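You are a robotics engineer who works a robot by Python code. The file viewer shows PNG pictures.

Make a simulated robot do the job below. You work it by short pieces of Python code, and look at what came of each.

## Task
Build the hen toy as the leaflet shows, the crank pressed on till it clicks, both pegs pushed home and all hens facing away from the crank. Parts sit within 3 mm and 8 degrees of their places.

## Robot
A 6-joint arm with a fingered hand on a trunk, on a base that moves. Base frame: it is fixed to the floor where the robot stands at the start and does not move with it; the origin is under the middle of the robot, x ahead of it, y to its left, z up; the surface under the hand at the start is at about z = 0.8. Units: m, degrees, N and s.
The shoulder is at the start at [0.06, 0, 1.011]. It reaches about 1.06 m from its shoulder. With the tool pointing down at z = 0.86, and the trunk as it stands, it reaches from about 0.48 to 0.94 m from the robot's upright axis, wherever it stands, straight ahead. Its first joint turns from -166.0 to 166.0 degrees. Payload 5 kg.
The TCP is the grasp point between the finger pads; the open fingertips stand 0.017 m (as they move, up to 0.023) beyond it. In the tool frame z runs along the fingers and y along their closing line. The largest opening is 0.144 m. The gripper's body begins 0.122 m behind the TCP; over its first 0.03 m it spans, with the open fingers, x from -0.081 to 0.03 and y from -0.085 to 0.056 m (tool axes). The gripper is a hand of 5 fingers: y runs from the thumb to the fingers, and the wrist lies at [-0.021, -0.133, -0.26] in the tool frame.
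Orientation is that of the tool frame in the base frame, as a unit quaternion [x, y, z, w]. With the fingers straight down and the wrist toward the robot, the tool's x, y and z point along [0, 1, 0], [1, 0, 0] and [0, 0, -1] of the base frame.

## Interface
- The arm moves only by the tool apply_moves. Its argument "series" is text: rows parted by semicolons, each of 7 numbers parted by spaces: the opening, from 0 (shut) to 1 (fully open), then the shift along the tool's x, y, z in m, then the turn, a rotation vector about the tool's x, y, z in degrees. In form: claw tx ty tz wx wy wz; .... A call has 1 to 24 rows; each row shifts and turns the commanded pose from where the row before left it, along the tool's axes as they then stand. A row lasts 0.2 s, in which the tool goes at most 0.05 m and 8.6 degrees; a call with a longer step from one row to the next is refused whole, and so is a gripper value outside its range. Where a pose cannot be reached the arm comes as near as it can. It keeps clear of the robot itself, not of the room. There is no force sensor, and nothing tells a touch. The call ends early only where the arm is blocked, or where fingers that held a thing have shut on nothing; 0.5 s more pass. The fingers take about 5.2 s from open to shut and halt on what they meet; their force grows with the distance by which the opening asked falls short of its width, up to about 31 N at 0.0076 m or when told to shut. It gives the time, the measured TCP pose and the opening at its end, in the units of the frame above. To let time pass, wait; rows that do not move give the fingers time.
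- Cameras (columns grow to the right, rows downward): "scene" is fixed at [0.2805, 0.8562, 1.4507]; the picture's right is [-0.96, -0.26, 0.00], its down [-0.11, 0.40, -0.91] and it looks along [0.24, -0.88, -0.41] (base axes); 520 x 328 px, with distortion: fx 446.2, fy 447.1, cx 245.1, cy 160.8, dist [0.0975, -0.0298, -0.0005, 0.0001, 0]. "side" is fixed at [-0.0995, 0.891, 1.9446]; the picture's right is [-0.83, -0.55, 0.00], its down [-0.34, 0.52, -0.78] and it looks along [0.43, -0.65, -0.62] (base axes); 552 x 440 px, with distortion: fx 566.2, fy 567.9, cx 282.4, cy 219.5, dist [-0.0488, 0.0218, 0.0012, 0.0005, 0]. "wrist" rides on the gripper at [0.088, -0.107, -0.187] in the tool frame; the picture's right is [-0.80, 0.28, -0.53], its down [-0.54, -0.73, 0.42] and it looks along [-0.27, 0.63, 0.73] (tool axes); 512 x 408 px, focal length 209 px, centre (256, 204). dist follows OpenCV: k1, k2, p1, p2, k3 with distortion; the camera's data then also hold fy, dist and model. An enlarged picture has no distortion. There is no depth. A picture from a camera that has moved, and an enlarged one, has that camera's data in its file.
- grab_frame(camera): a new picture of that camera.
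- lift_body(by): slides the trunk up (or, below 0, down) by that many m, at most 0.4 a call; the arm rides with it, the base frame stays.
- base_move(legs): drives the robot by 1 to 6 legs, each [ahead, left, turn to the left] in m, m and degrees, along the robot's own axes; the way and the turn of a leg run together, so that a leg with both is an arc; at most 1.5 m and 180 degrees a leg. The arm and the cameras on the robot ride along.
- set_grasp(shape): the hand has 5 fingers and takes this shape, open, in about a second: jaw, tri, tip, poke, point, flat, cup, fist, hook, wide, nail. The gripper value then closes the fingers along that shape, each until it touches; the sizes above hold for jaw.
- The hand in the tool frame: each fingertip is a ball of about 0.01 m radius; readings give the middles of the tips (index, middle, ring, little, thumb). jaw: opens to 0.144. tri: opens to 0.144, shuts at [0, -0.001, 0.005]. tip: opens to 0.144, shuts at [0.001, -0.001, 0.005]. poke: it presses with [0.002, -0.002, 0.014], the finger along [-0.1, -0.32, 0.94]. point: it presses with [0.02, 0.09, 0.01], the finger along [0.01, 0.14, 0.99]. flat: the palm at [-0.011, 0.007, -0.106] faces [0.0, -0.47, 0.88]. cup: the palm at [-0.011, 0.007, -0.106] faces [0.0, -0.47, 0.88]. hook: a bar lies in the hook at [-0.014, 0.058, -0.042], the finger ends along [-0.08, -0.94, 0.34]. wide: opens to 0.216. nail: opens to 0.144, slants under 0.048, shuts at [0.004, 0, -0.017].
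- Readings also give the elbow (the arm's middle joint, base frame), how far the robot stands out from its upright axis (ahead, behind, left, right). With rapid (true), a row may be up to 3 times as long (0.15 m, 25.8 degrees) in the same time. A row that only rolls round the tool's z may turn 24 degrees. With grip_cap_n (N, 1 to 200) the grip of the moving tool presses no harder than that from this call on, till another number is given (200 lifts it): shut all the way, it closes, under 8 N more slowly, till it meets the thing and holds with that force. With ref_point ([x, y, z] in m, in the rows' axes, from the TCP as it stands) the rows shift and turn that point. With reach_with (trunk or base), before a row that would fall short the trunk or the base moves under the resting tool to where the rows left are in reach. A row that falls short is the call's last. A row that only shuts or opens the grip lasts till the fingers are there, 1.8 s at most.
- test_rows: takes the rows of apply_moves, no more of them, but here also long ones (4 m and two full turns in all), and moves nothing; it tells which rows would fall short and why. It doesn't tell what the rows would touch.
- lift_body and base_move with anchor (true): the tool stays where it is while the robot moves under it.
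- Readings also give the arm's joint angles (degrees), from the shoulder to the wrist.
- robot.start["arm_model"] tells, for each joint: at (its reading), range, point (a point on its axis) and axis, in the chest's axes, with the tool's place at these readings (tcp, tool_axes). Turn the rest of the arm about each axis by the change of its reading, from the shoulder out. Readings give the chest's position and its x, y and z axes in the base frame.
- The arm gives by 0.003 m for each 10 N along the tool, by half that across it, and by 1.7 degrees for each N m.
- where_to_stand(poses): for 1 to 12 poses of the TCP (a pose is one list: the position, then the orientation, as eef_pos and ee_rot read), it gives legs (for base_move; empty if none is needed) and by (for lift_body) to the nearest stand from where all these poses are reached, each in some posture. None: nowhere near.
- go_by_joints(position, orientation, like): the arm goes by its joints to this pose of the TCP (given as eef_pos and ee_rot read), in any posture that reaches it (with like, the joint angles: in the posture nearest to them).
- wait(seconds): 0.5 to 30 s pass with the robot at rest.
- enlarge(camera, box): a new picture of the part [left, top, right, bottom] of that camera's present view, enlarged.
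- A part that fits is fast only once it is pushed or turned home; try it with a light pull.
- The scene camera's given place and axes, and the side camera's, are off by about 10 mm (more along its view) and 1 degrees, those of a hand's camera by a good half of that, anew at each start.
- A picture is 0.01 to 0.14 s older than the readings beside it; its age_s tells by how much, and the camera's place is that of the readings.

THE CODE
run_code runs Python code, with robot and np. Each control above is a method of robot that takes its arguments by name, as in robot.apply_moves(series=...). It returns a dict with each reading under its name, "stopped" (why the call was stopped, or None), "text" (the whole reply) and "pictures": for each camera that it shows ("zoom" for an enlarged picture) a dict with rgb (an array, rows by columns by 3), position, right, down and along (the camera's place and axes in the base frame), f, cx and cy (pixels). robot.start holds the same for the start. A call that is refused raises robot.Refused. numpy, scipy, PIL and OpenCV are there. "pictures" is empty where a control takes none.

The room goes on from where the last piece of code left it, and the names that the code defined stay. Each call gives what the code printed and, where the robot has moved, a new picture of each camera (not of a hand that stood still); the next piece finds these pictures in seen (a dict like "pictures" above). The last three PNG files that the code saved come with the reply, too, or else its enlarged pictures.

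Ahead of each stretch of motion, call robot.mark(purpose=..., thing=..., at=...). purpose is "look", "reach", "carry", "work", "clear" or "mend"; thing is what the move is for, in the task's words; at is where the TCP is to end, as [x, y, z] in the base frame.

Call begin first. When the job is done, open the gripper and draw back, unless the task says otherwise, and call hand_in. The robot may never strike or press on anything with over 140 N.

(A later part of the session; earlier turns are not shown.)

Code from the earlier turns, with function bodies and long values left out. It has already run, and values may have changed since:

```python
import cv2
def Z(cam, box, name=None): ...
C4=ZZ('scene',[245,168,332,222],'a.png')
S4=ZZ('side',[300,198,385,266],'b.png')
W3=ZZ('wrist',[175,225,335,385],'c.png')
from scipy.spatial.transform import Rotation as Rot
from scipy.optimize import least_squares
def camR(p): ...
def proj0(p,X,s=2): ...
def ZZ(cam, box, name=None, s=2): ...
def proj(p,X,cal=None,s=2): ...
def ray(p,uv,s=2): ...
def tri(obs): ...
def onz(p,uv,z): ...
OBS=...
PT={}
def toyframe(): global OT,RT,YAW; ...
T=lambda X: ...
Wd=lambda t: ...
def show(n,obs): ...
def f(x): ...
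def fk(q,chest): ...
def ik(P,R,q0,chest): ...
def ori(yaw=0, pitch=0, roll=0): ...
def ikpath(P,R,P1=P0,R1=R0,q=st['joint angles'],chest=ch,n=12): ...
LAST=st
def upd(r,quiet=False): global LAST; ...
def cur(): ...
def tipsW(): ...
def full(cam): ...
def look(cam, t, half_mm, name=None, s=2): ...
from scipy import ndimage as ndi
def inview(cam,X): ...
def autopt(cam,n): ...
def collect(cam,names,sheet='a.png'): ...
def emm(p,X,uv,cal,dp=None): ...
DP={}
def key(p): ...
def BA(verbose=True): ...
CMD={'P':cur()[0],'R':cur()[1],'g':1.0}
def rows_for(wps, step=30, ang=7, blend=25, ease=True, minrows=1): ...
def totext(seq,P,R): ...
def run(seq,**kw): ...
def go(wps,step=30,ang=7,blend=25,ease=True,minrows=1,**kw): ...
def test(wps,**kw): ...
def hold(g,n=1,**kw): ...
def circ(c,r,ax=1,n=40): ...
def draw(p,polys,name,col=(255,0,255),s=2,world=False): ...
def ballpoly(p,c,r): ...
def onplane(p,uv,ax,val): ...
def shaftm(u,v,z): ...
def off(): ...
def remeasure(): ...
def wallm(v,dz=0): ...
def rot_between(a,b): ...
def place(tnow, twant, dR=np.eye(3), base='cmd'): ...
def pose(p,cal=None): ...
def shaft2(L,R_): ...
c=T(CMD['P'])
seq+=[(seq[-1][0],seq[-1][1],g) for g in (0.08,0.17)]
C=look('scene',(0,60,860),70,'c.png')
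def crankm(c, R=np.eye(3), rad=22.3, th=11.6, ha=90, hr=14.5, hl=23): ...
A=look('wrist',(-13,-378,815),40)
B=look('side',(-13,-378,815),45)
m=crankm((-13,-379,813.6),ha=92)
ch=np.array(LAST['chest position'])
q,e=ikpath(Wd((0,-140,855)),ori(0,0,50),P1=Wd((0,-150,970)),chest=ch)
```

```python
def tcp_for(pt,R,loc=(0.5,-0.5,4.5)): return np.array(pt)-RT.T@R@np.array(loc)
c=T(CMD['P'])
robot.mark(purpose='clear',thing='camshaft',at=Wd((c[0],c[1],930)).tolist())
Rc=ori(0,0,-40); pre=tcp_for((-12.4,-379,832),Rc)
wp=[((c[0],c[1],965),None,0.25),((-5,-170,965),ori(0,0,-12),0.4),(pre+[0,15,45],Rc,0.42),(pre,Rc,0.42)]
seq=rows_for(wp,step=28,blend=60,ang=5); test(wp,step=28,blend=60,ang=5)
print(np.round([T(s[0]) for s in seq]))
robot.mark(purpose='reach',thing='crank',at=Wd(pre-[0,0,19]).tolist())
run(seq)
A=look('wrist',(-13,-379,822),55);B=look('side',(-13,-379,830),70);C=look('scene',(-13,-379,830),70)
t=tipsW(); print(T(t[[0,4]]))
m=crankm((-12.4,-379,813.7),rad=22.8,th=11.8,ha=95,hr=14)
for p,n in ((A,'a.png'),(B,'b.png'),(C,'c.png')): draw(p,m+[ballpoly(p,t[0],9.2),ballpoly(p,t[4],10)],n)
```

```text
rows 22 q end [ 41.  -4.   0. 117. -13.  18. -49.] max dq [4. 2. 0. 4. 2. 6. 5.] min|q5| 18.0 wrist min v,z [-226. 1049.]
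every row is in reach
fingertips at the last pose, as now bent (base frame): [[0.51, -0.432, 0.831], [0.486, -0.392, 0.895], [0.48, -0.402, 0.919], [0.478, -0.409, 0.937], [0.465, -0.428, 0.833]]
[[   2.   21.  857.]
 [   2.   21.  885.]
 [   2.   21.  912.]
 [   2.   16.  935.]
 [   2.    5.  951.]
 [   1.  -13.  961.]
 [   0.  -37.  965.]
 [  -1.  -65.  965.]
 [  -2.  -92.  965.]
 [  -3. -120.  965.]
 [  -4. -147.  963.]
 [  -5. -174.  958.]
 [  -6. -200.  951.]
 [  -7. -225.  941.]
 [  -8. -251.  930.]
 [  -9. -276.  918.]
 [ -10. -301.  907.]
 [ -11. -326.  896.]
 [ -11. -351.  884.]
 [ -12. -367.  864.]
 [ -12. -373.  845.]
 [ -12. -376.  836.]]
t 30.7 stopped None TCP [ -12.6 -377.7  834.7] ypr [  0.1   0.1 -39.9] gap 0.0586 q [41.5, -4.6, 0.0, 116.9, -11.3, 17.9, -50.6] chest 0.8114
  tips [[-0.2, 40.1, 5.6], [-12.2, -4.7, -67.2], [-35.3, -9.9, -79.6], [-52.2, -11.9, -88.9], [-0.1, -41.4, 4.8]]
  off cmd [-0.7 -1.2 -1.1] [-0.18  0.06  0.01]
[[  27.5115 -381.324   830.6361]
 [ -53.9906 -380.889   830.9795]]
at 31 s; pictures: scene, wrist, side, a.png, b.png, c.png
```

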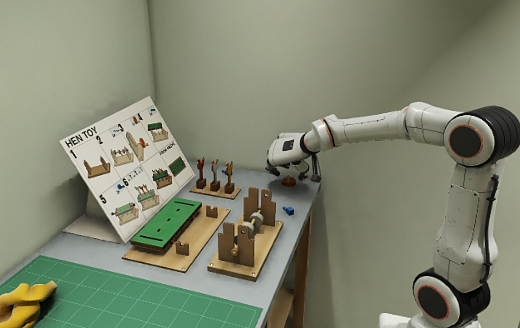

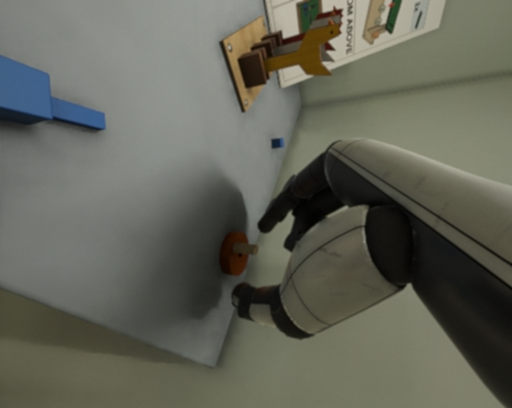

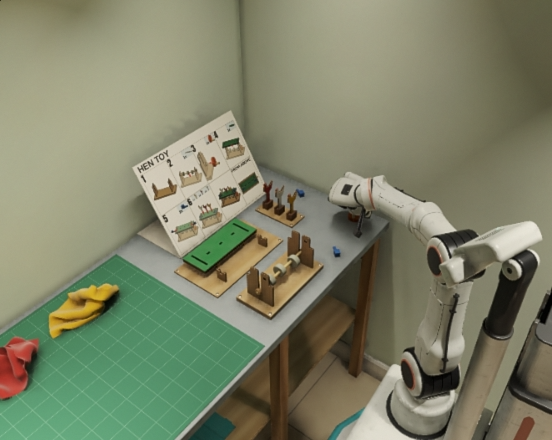

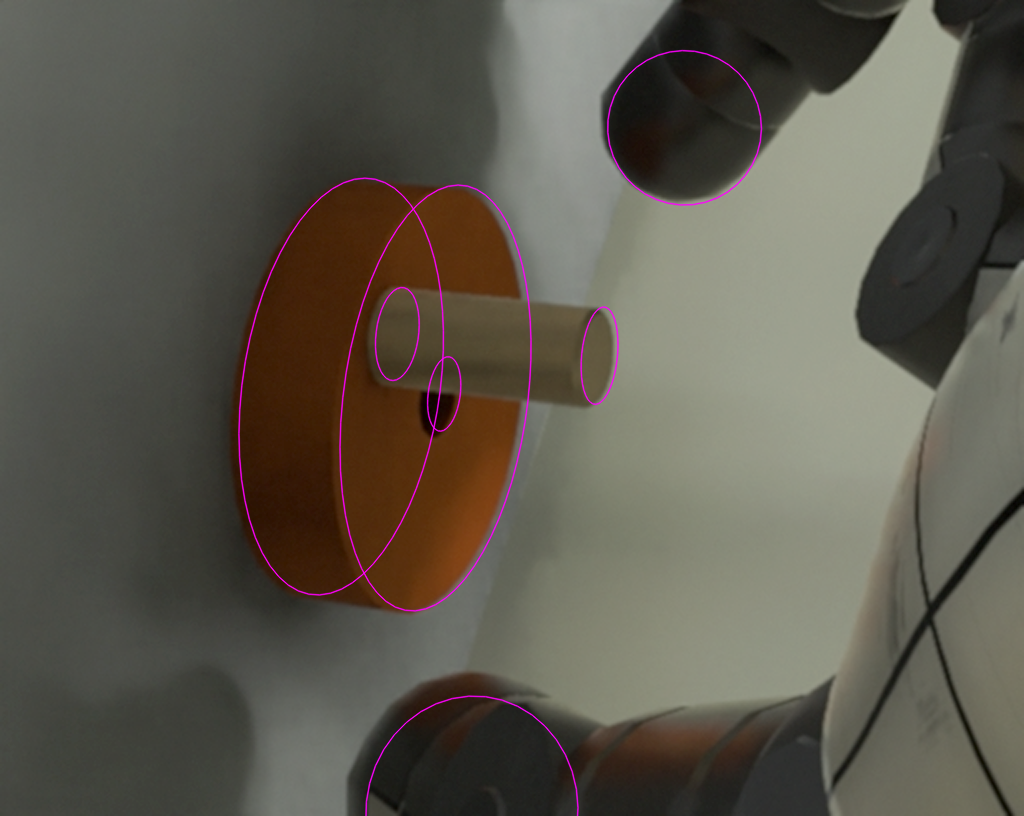

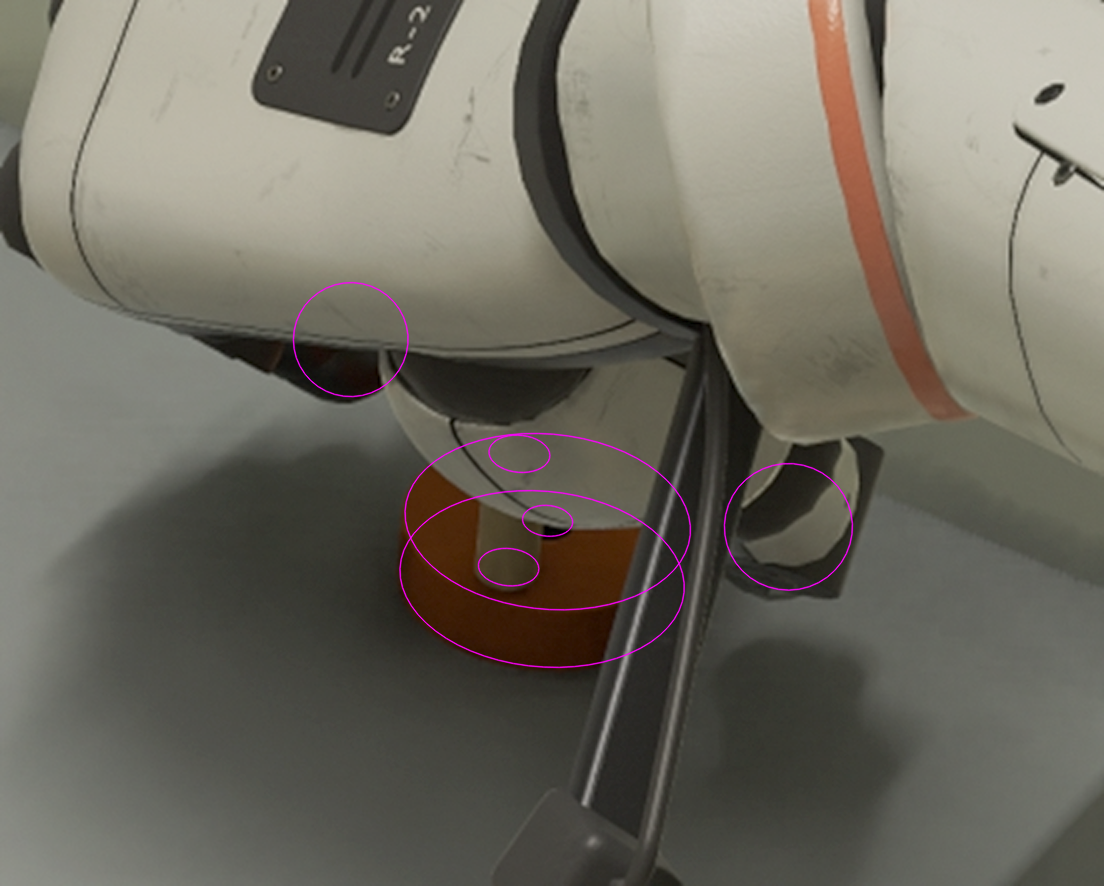

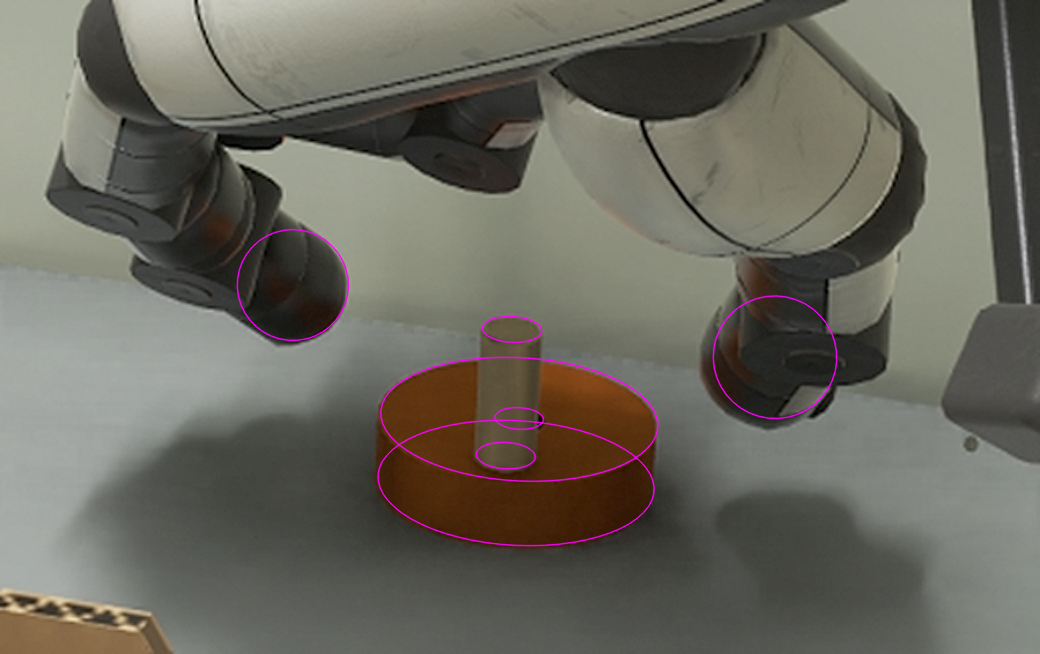

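```python
WP1=look('wrist',(-52,-203,808),32,'a.png'); WH=look('wrist',(147,-250,860),75,'b.png'); WP2=look('wrist',(200,-378,810),35)
o1=collect('wrist',['H_nl','H_nr','H_fl'],'c.png')
for n in o1: OBS[n].append(o1[n])
OBS['crank_top'].append((A,(592,358)))
BA(False); print(T(PT['crank_top']),T(PT['H_nl']),T(PT['B_nl'])); print(DP[key(A)])
show('hole',[(A,(437,399)),(S4,(718,223)),(W3,(630,687))])
```

```text
wrist H_nl err mm 1.3 area 23
wrist H_nr err mm 1.5 area 21
yaw -3.618189736501097 O [ 0.525  -0.0519  0.    ]
cost 65.12777602993691 358
scene [ -5.5128 -11.8825 -23.2806] [ 0.0982 -0.0982 -0.3496] sd [1.5463 1.095  1.1808] [0.0538 0.0787 0.0527]
side [ 5.2034 -0.0241 -0.2916] [-0.3516 -0.0358  0.2577] sd [1.9779 1.587  1.5512] [0.0592 0.073  0.0612]
wrist [-1.7538 -2.928  13.3157] [ 0.0464 -0.1841  0.3922] sd [0.5077 0.4614 0.6158] [0.0804 0.087  0.0776]
[ -13.6286 -364.698   836.1847] [ 127.5454 -222.1324  808.0898] [-52.1969 117.0874 816.3131]
[ 0.0001  0.0002  0.0001  0.     -0.0003  0.0007]
hole [ -13.2 -377.6  813.9] [1.0, 1.8, 0.9]
at 31 s; pictures: a.png, b.png, c.png
```

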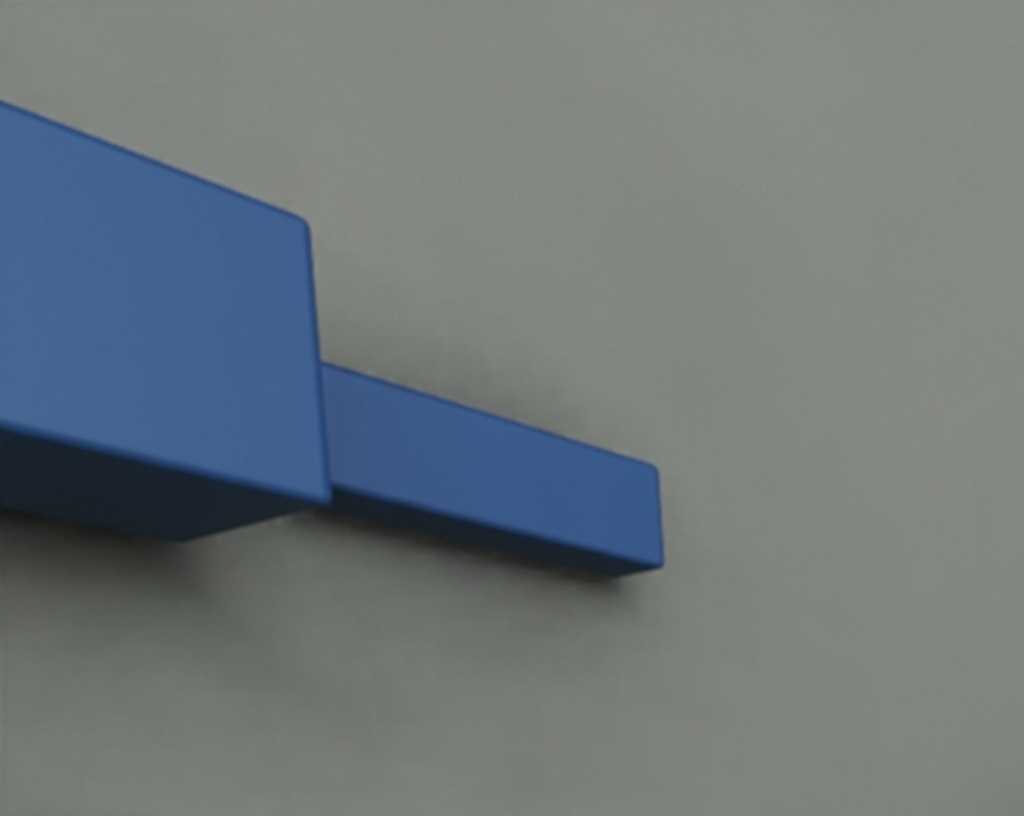

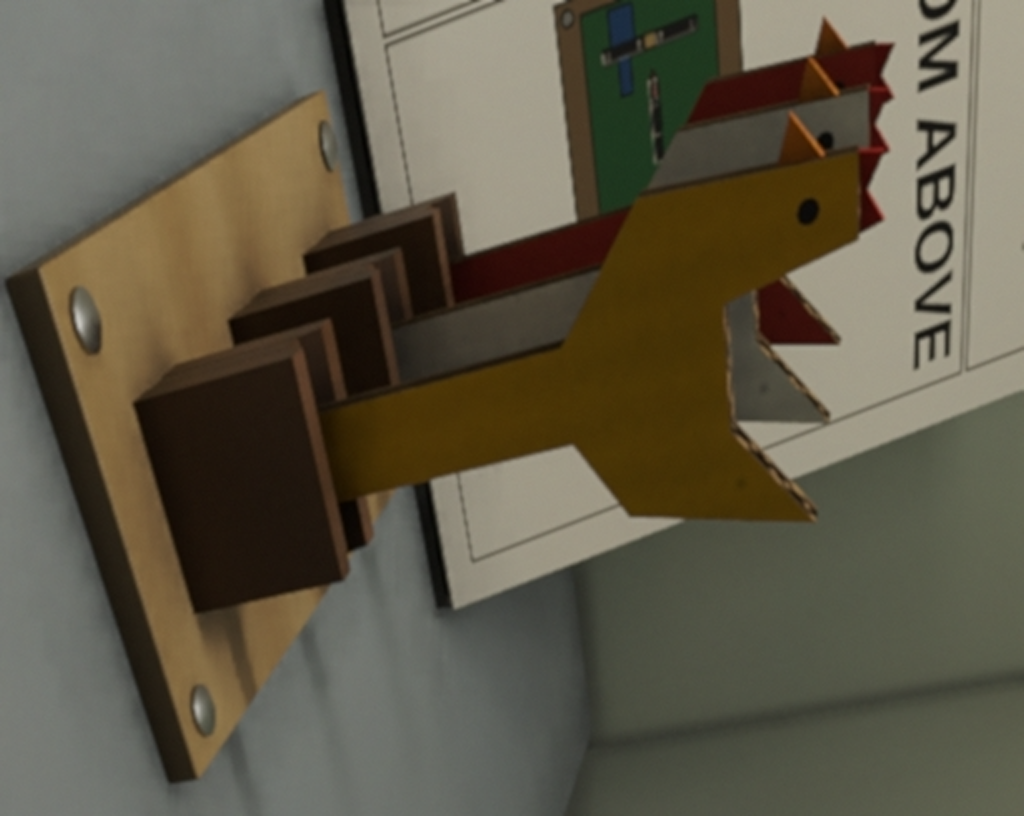

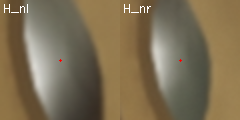

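```python
t=T(tipsW()[[0,4]]).mean(0); print(t)
d=np.array([-13.7,-378.3,812.4])-t
go([(T(CMD['P'])+d,None,0.375)],step=5)
A=look('wrist',(-13,-379,815),55);C=look('scene',(-13,-379,820),60)
t=tipsW(); print(T(t[[0,4]]))
m=crankm((-12.7,-378.3,813.4),rad=22.8,th=11.8,ha=95,hr=14)
for p,n in ((A,'a.png'),(C,'c.png')): draw(p,m+[ballpoly(p,t[0],9.5),ballpoly(p,t[4],11.6)],n)
```

```text
[ -13.157  -380.8732  830.8078]
t 32.4 stopped None TCP [ -12.8 -373.1  816.6] ypr [  0.2   0.1 -40. ] gap 0.054 q [41.2, -4.0, 0.0, 118.9, -12.9, 15.0, -47.4] chest 0.8114
  tips [[0.4, 36.6, 5.8], [-12.2, -4.7, -67.2], [-35.3, -9.9, -79.6], [-52.2, -11.9, -88.9], [0.3, -38.8, 3.9]]
  off cmd [-0.4  0.6 -0.8] [-0.21  0.03 -0.06]
[[  23.8255 -376.4116  811.9733]
 [ -51.5812 -375.5448  813.3386]]
at 32 s; pictures: scene, wrist, side, a.png, c.png
```

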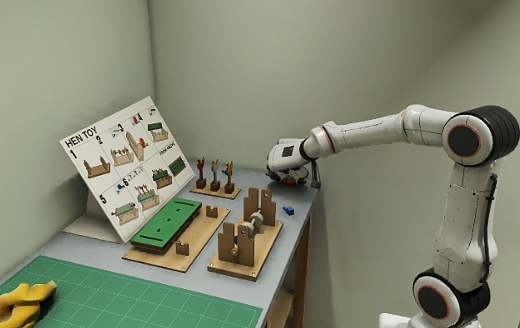

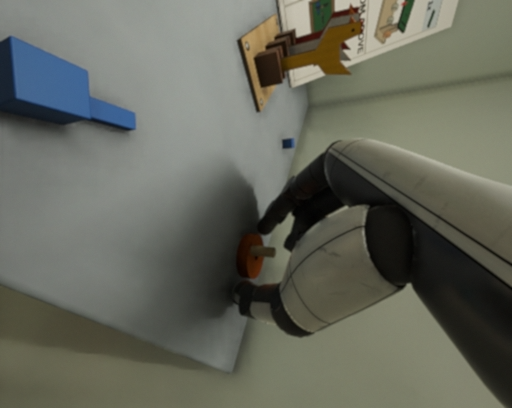

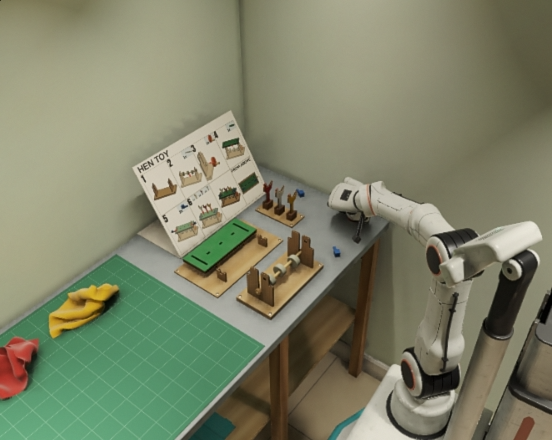

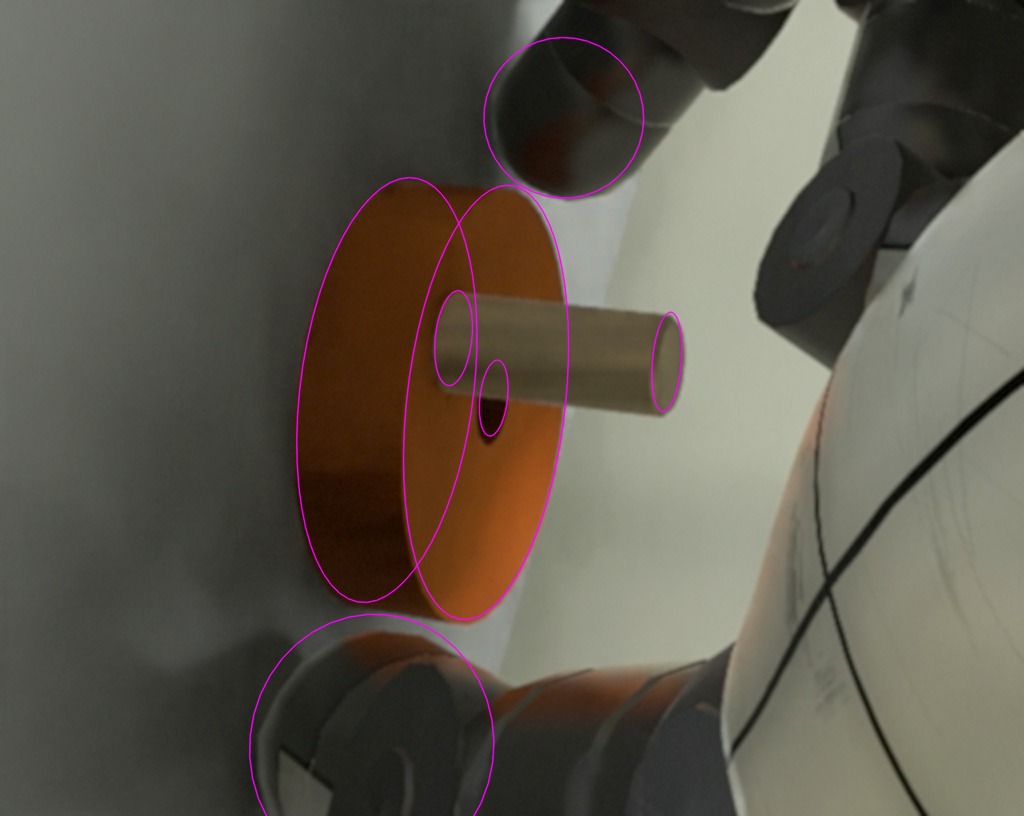

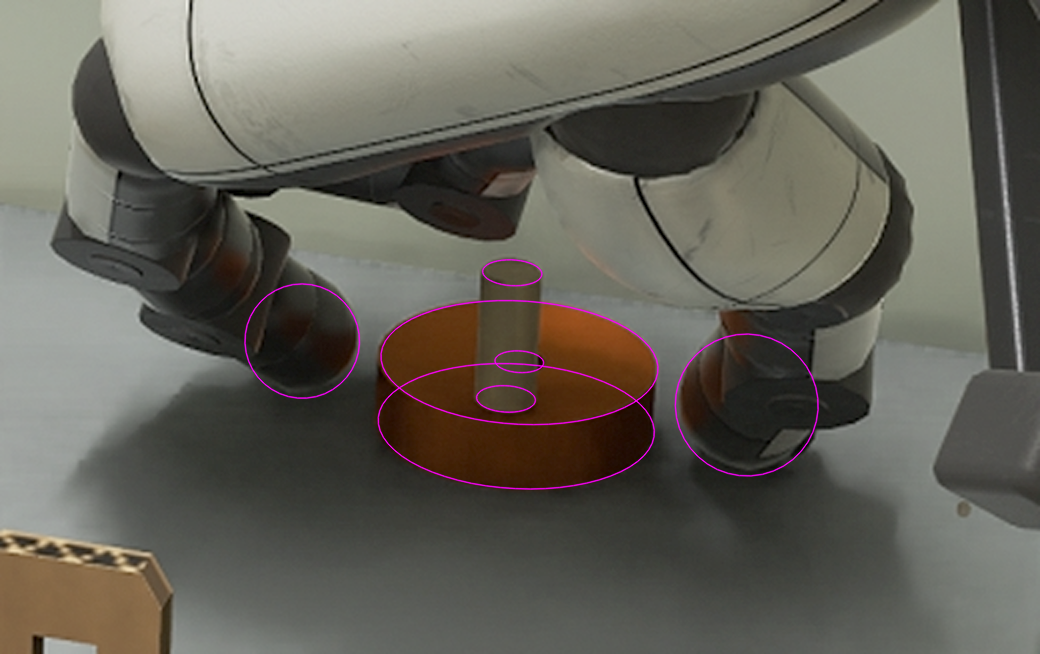

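```python
seq=rows_for([(T(CMD['P'])+[0,-1.7,-1.9],None,0.375)],step=1.5)
seq+=[(seq[-1][0],seq[-1][1],0.375),(seq[-1][0],seq[-1][1],0.0)]
run(seq,grip_cap_n=18)
A=look('wrist',(-13,-379,815),55);C=look('scene',(-13,-379,820),60)
t=tipsW(); print(T(t[[0,4]]))
for p,n in ((A,'a.png'),(C,'c.png')): draw(p,m+[ballpoly(p,t[0],9.3),ballpoly(p,t[4],10.7)],n)
```

```text
t 34.6 stopped None TCP [ -12.5 -375.3  815.3] ypr [  0.1   0.3 -40. ] gap 0.0389 q [41.3, -3.7, 0.0, 118.8, -12.7, 14.7, -47.5] chest 0.8114
  tips [[-0.7, 28.5, 5.5], [-11.5, -5.5, -75.7], [-35.2, -10.5, -86.1], [-50.9, -9.2, -94.0], [-0.9, -30.9, 3.8]]
  off cmd [-0.1  0.1 -0.2] [-0.23 -0.04  0.12]
[[  16.0644 -379.3409  811.6649]
 [ -43.3427 -378.4905  812.8341]]
at 35 s; pictures: scene, wrist, side, a.png, c.png
```

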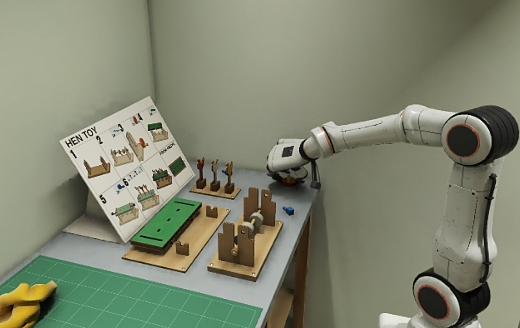

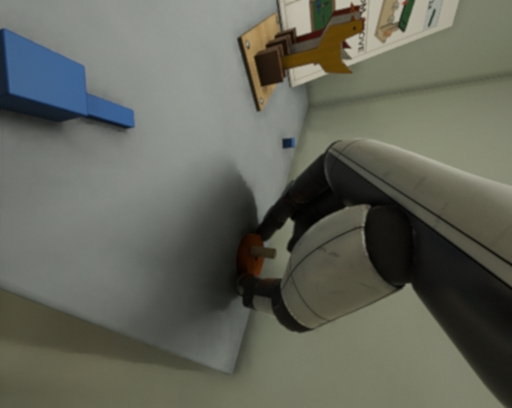

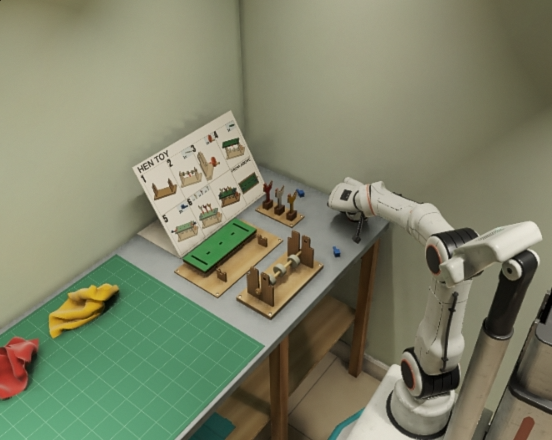

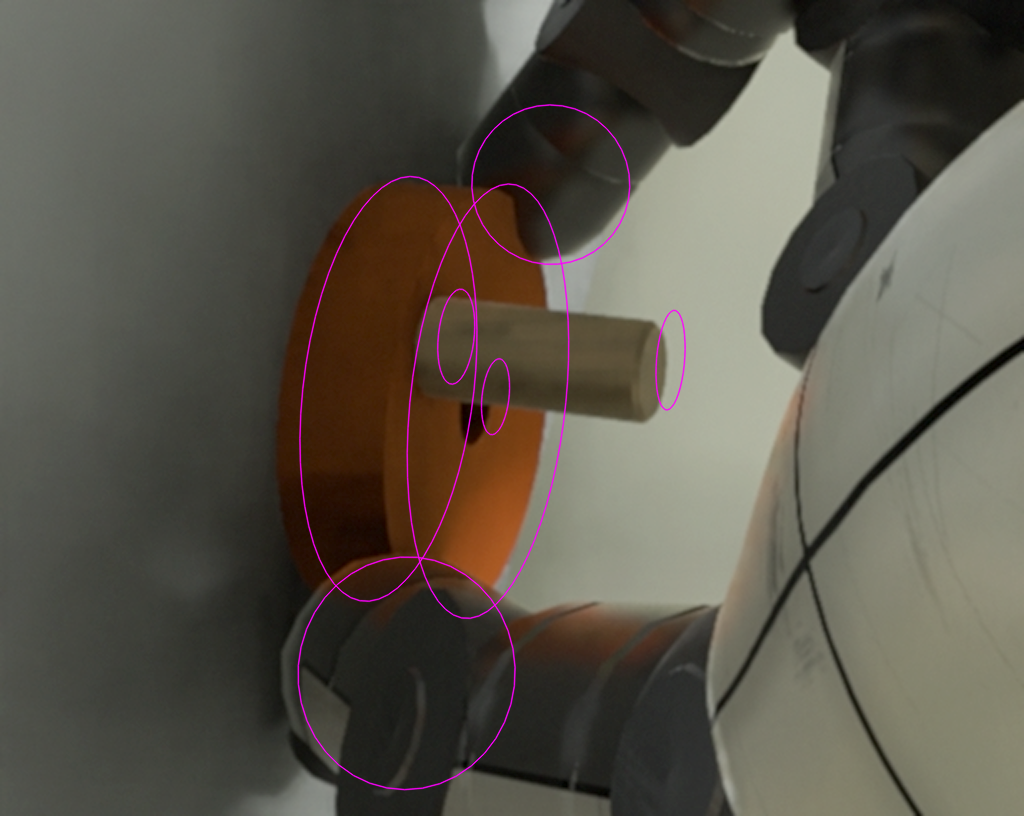

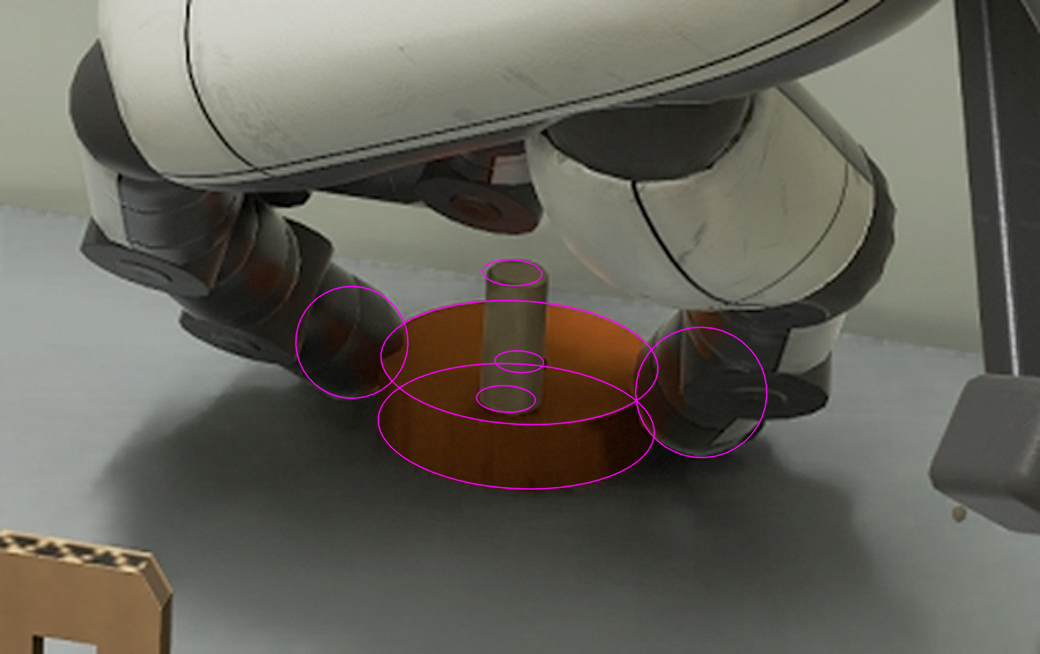

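```python
robot.mark(purpose='carry',thing='crank',at=Wd((0,-140,855)).tolist())
A0=A
go([(T(CMD['P'])+[0,6,30],None,None)],step=7)
A=look('wrist',(-13,-373,843),55,'a.png');C=look('scene',(-13,-373,843),60,'c.png')
Rp=ori(0,0,50); pre=tcp_for((0,-150,853),Rp,(-0.8,-0.3,4.6))
wp=[((-10,-300,900),ori(0,0,-20),None),((-3,-200,895),ori(0,0,30),None),(pre,Rp,None)]
test(wp,step=16,ang=5,blend=50)
```

```text
t 36.2 stopped None TCP [ -13.9 -369.8  845.1] ypr [  0.2   0.2 -39.9] gap 0.0386 q [40.8, -5.9, 0.0, 116.6, -13.0, 19.8, -49.6] chest 0.8114
  tips [[-0.7, 28.5, 5.5], [-12.1, -2.6, -83.2], [-34.6, -6.2, -93.2], [-52.1, -8.2, -99.5], [-0.2, -32.6, 4.6]]
  off cmd [-1.5 -0.4 -0.4] [-0.25  0.14  0.04]
rows 21 q end [ 53.  14.   0. 101.  30.  97. -80.] max dq [1. 2. 0. 2. 4. 5. 5.] min|q5| 23.0 wrist min v,z [-366. 1007.]
every row is in reach
fingertips at the last pose, as now bent (base frame): [[0.544, -0.202, 0.853], [0.507, -0.275, 0.901], [0.503, -0.298, 0.89], [0.5, -0.314, 0.881], [0.483, -0.199, 0.854]]
at 36 s; pictures: scene, wrist, side, a.png, c.png
```

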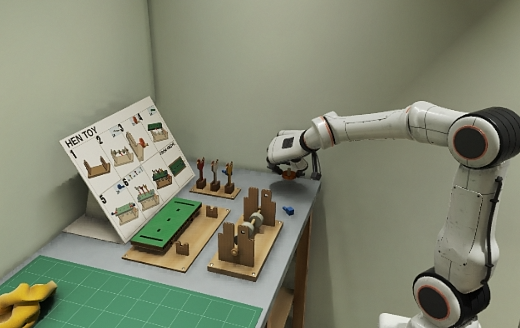

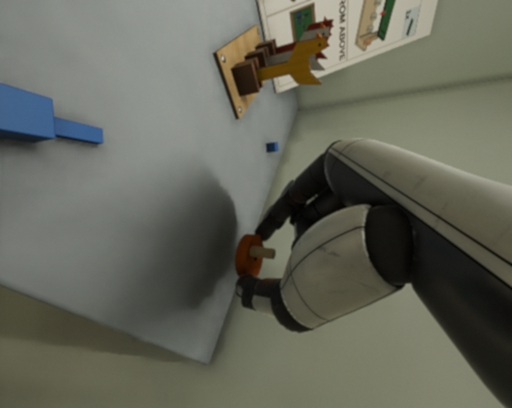

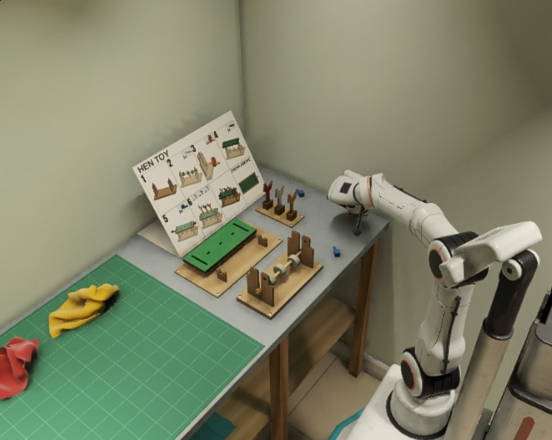

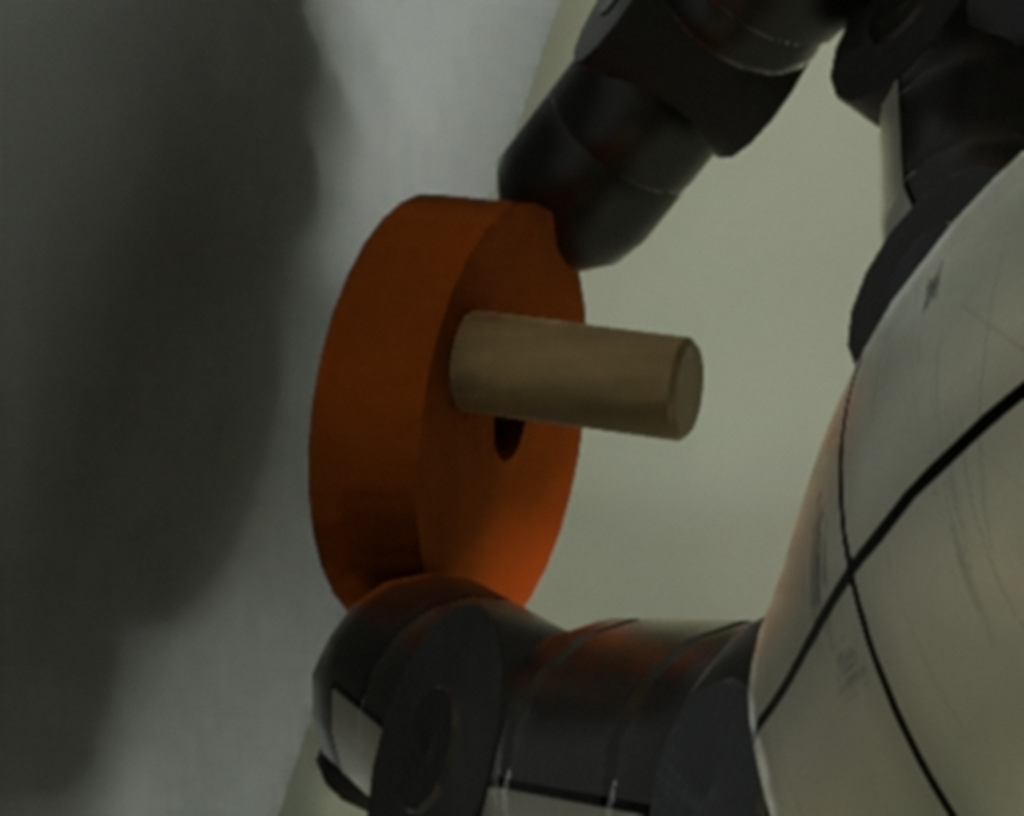

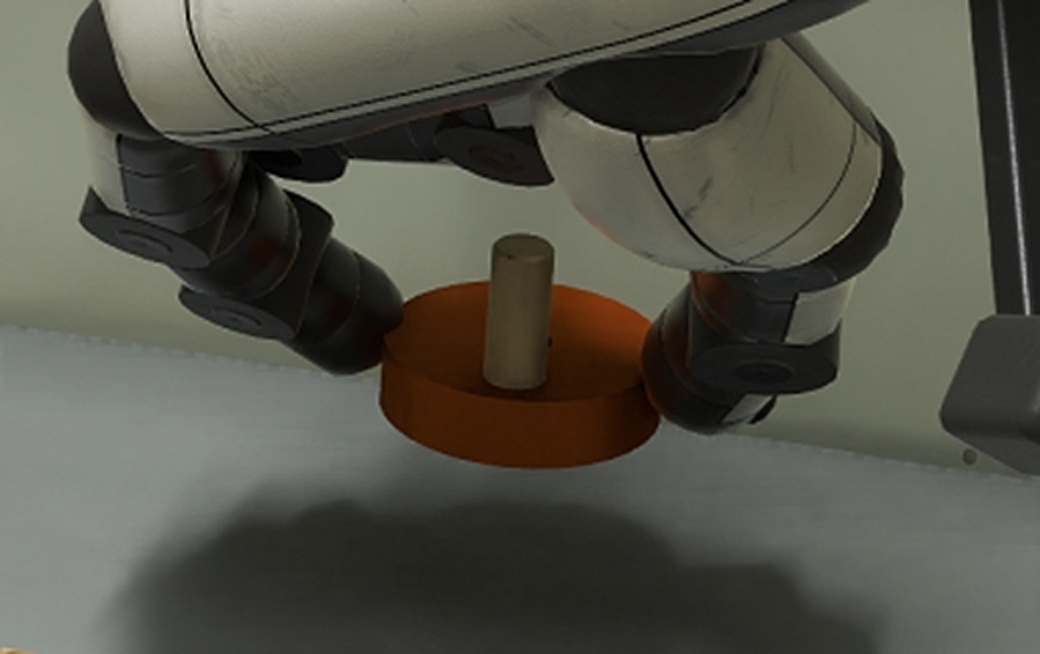

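```python
pre=tcp_for((0,-142,853),Rp,(-0.5,-0.8,4.8))
wp=[((-10,-300,895),ori(0,0,-22),None),((-3,-190,885),ori(0,0,27),None),(pre,Rp,None)]
test(wp,step=16,ang=5,blend=50)
go(wp,step=16,ang=5,blend=50)
A=look('wrist',(0,-130,853),55,'a.png');B=look('side',(0,-130,860),70,'b.png');C=look('scene',(0,-130,860),70,'c.png')
```

```text
rows 22 q end [ 52.  13.   0. 102.  31.  97. -80.] max dq [1. 2. 0. 2. 4. 5. 4.] min|q5| 23.0 wrist min v,z [-358. 1007.]
every row is in reach
fingertips at the last pose, as now bent (base frame): [[0.545, -0.194, 0.853], [0.508, -0.268, 0.901], [0.504, -0.29, 0.889], [0.501, -0.306, 0.881], [0.484, -0.192, 0.854]]
t 41.7 stopped None TCP [   0.4 -142.9  855.6] ypr [ 0.1 -0.  49.9] gap 0.0368 q [52.3, 12.9, 0.0, 102.3, 30.8, 96.7, -80.0] chest 0.8114
  tips [[0.6, 29.0, 6.4], [-12.1, -2.6, -83.2], [-34.6, -6.2, -93.2], [-52.1, -8.2, -99.5], [-0.4, -32.0, 3.9]]
  off cmd [-0.4  2.4 -0.9] [ 0.08 -0.13 -0.01]
at 42 s; pictures: scene, wrist, side, a.png, b.png, c.png
```

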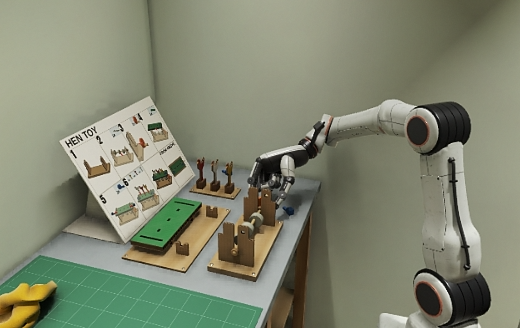

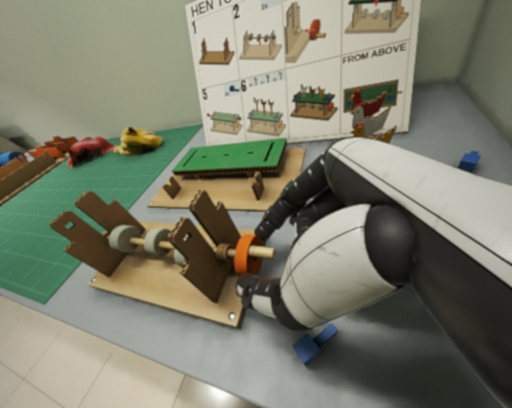

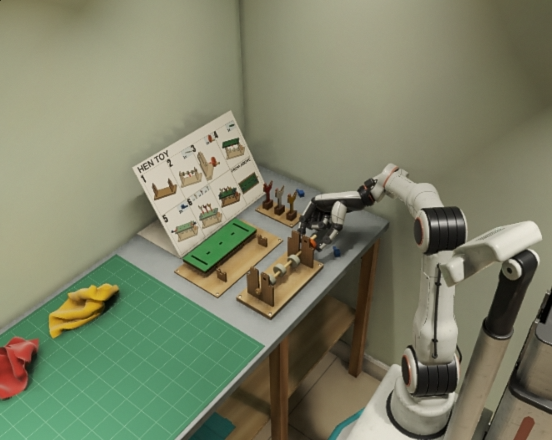

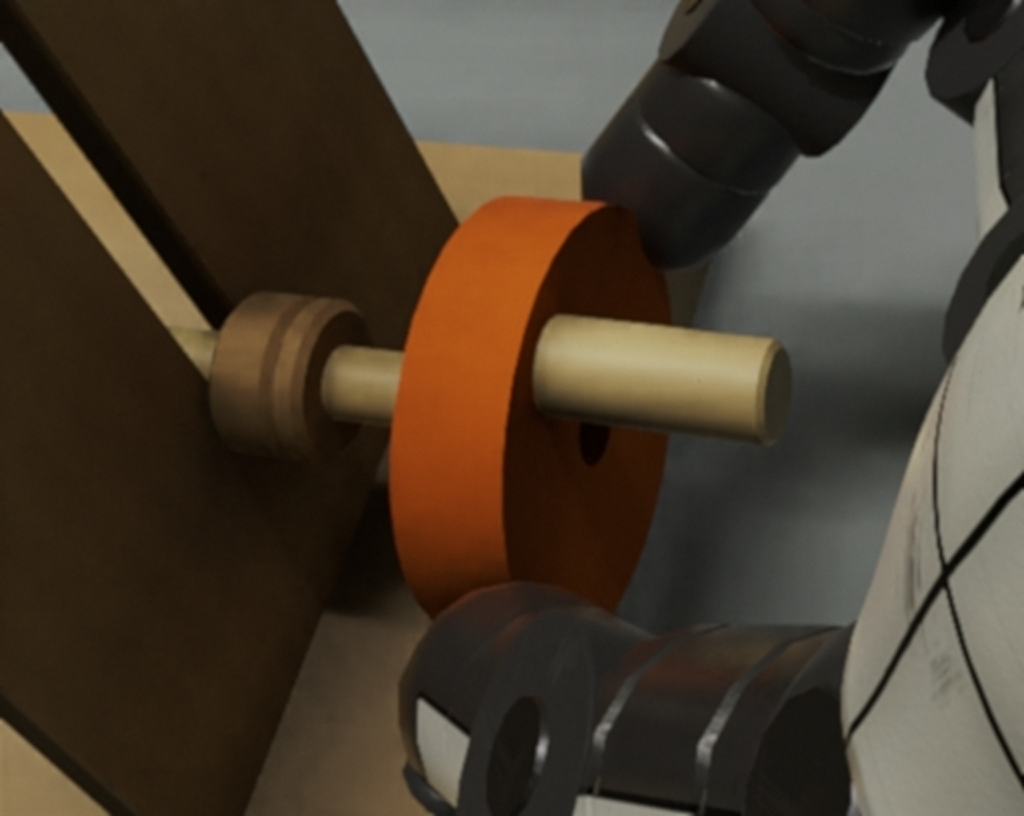

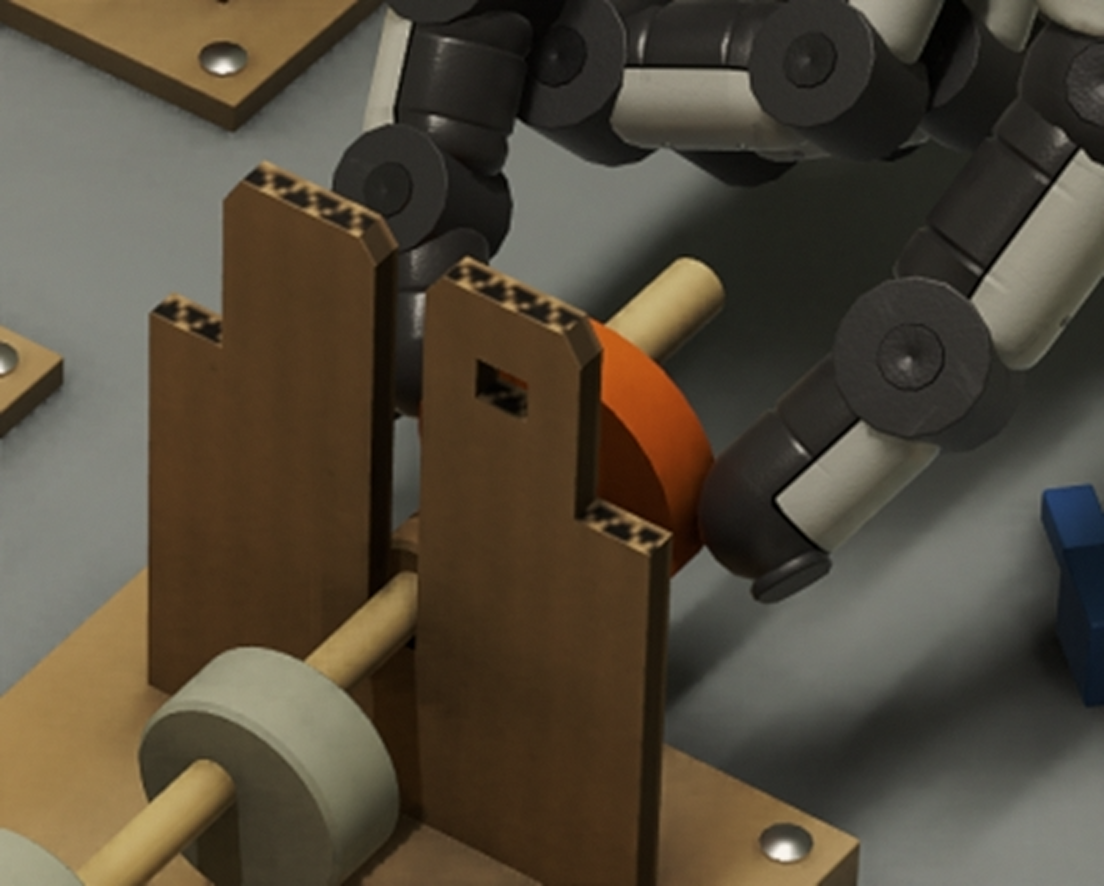

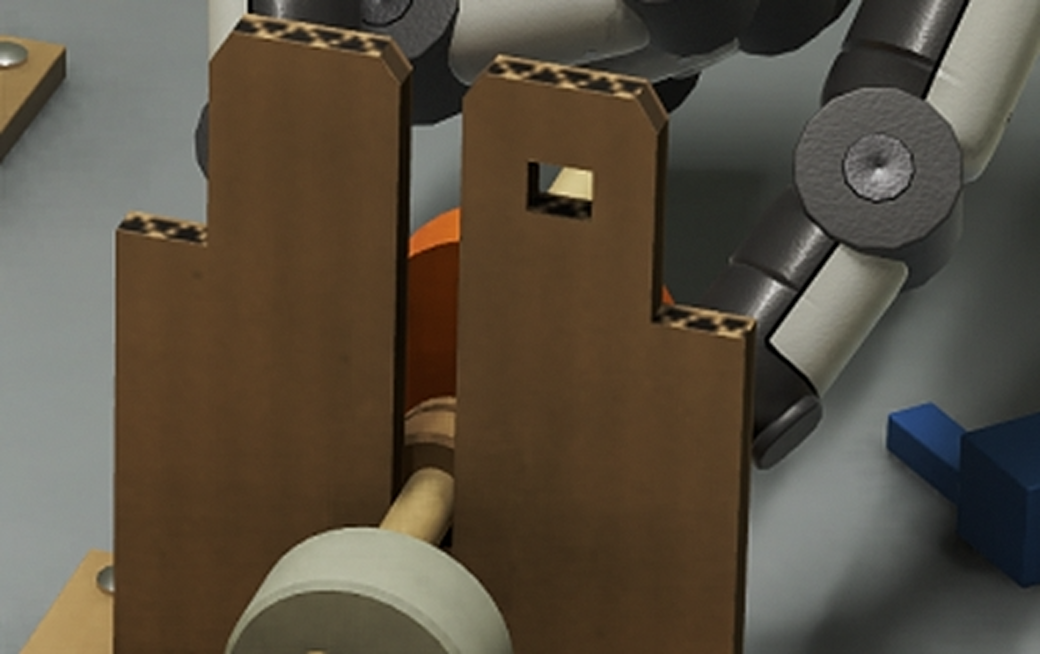

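```python
o1=collect('wrist',['B_nl','B_nr','T_nl','T_fr','L_h1','L_h2','L_h3'],'c.png')
for n in o1: OBS[n].append(o1[n])
BA(False); print(T(PT['B_nl']),T(PT['B_nr']),DP[key(A)]*[1000,1000,1000,57,57,57])
def dist_to(uv,poly):
    a=poly[:-1];b=poly[1:];d=b-a;t=np.clip(((uv-a)*d).sum(1)/((d*d).sum(1)+1e-12),0,1);q=a+t[:,None]*d;e=np.linalg.norm(uv-q,axis=1);i=e.argmin()
    n=np.array([-d[i,1],d[i,0]]);n/=np.linalg.norm(n)+1e-12; return np.sign((uv-q[i])@n)*e[i],n
def snap(p,uv,n,rng=5):
    if '_b' not in p: p['_b']=cv2.GaussianBlur(np.sqrt(p['rgb'].astype(float)),(0,0),0.8)
    s=np.arange(-rng-1,rng+1.01,.25);tt=np.array([-n[1],n[0]]);v=0
    for k in (-3,-1.5,0,1.5,3):
        q=(uv+s[:,None]*n+k*tt)/2-.5; v=v+np.stack([ndi.map_coordinates(p['_b'][...,c],[q[:,1],q[:,0]],order=1) for c in range(3)],1)
    g=np.linalg.norm(v[8:]-v[:-8],axis=1); return uv+s[4:-4][g.argmax()]*n
def curve(p,m,k):
    if isinstance(k,tuple):
        pts=np.vstack([proj(p,Wd(m[i])) for i in k]); h=cv2.convexHull(pts.astype(np.float32),returnPoints=False)[:,0]; return pts[np.r_[h,h[0]]]
    return proj(p,Wd(m[k]))
def fit(model,x0,sig,marks,dosnap=True):
    x0=np.array(x0,float); marks=[(p,k,[np.array(u,float) for u in us]) for p,k,us in marks]
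    def res(x):
        m=model(x);r=[]
        for p,k,us in marks:
            c=curve(p,m,k)
            if len(c)==1: r+=list(us[0]-c[0])
            else: r+=[dist_to(u,c)[0] for u in us]
        return np.r_[r,(x-x0)/sig]
    s=least_squares(res,x0,loss='soft_l1',diff_step=None,x_scale=1.0)
    if dosnap:
        m=model(s.x); marks=[(p,k,[snap(p,u,dist_to(u,curve(p,m,k))[1]) if len(curve(p,m,k))>1 else u for u in us]) for p,k,us in marks]
        s=least_squares(res,s.x,loss='soft_l1')
    sd=np.sqrt(np.diag(np.linalg.inv(s.jac.T@s.jac)))
    print('x',np.round(s.x,2),'\n sd',np.round(sd,2),'\n res',np.round(s.fun[:-len(x0)],1)); return s.x
RUP=Rot.from_euler('x',90,degrees=True).as_matrix()
def cm(x): return crankm(x[:3],Rot.from_euler('xz',x[3:5],degrees=True).as_matrix()@RUP,rad=x[5],th=x[6],ha=x[7],hr=x[8],hl=x[9])
xc=fit(cm,[0,-140,852,0,0,22.9,11.9,95,14,23],np.array([9,9,9,9,9,.15,.2,9,.5,.5]),[
 (A,0,[(504,570),(503,480),(512,390),(532,305),(560,243),(585,213),(630,214),(668,300),(668,440),(652,525),(628,585)]),
 (A,1,[(420,598),(397,545),(390,470),(398,385),(420,300),(455,230),(480,206)]),
 (A,2,[(579,440),(591,466),(609,440)]),
 (A,(3,4),[(600,318),(700,329),(750,335),(600,422),(700,435),(792,385),(533,380)]),
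 (B,0,[(610,330),(650,358),(685,398),(708,442),(685,565)]),(B,1,[(610,428),(640,465),(660,505)]),
 (B,(3,4),[(630,300),(660,273),(680,343),(705,320),(712,269)]),
 (C,0,[(420,226),(440,214),(455,209)]),(C,1,[(418,254),(435,246),(452,242)])])
def sm(x): return [circ((x[0],x[1]+y,x[2]),r) for y,r in ((-106.5,3.85),(-118.5,3.85),(-96,x[3]),(-102,x[3]),(-62,3.85))]
xs=fit(sm,[0,0,852,8.7],np.array([.5,.3,.5,.3]),[(A,(0,1),[(355,346),(390,349),(350,422),(380,425)]),(A,(2,3),[(280,293),(260,455)]),(B,(4,1),[(330,640),(370,605),(370,670),(400,643)]),(C,(4,1),[(395,505),(438,538)])])
draw(A,cm(xc)+sm(xs)+wallm(-94.2),'a.png');draw(B,cm(xc)+sm(xs),'b.png')
```

```text
wrist B_nl err mm 1.61 area 31
wrist B_nr err mm 1.1 area 37
wrist T_nl err mm 1.6 area 24
wrist T_fr err mm 1.62 area 28
wrist L_h1 err mm 1.54 area 37
wrist L_h2 err mm 1.39 area 38
wrist L_h3 err mm 1.42 area 41
yaw -3.627278667382547 O [ 0.5251 -0.0524  0.    ]
cost 69.67076679534657 378
scene [ -6.0616 -11.4664 -23.2944] [ 0.1149 -0.0711 -0.3504] sd [1.3787 1.0031 1.1402] [0.0497 0.0697 0.049 ]
side [ 4.3271  0.1842 -0.5826] [-0.3427 -0.0005  0.2526] sd [1.7859 1.4714 1.4971] [0.0542 0.0658 0.0555]
wrist [-1.5884 -3.056  13.6195] [-0.0261 -0.208   0.3744] sd [0.4909 0.376  0.4498] [0.066  0.0783 0.067 ]
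[-52.183  117.3011 815.9587] [ -52.0451 -117.1851  815.9193] [-0.055   0.2175  0.0277  0.0011  0.0535  0.0737]
x [  -0.69 -139.1   852.25    0.54   -0.17   22.9    12.26   96.66   15.22   23.77] 
 sd [0.09 0.07 0.16 0.16 0.16 0.1  0.08 0.52 0.28 0.12] 
 res [ 0.4  0.3 -0.2  0.3  0.2  0.4  0.9 -0.1 -0.1 -0.4 -1.  -2.5 -0.1 -0.8 -2.2  0.8  1.1 -0.3  1.   3.   1.1 -1.1 -0.4 -0.2 -6.8 -3.2  0.2  1.1 -0.9
 -1.8 -2.1 -0.8 -2.  16.4  3.5  0.7  0.6  0.5  4.9  5.2 -1.  -0.1 -0.3  0.3  0.3  0.5  0.6]
x [  0.02   0.   852.87   9.06] 
 sd [0.36 0.3  0.67 0.09] 
 res [-2.5 -2.7 -2.6 -2.7 -0.3 -0.  -0.5 -0.4  5.8 -3.1 -0.  -3.5]
at 42 s; pictures: c.png, a.png, b.png
```

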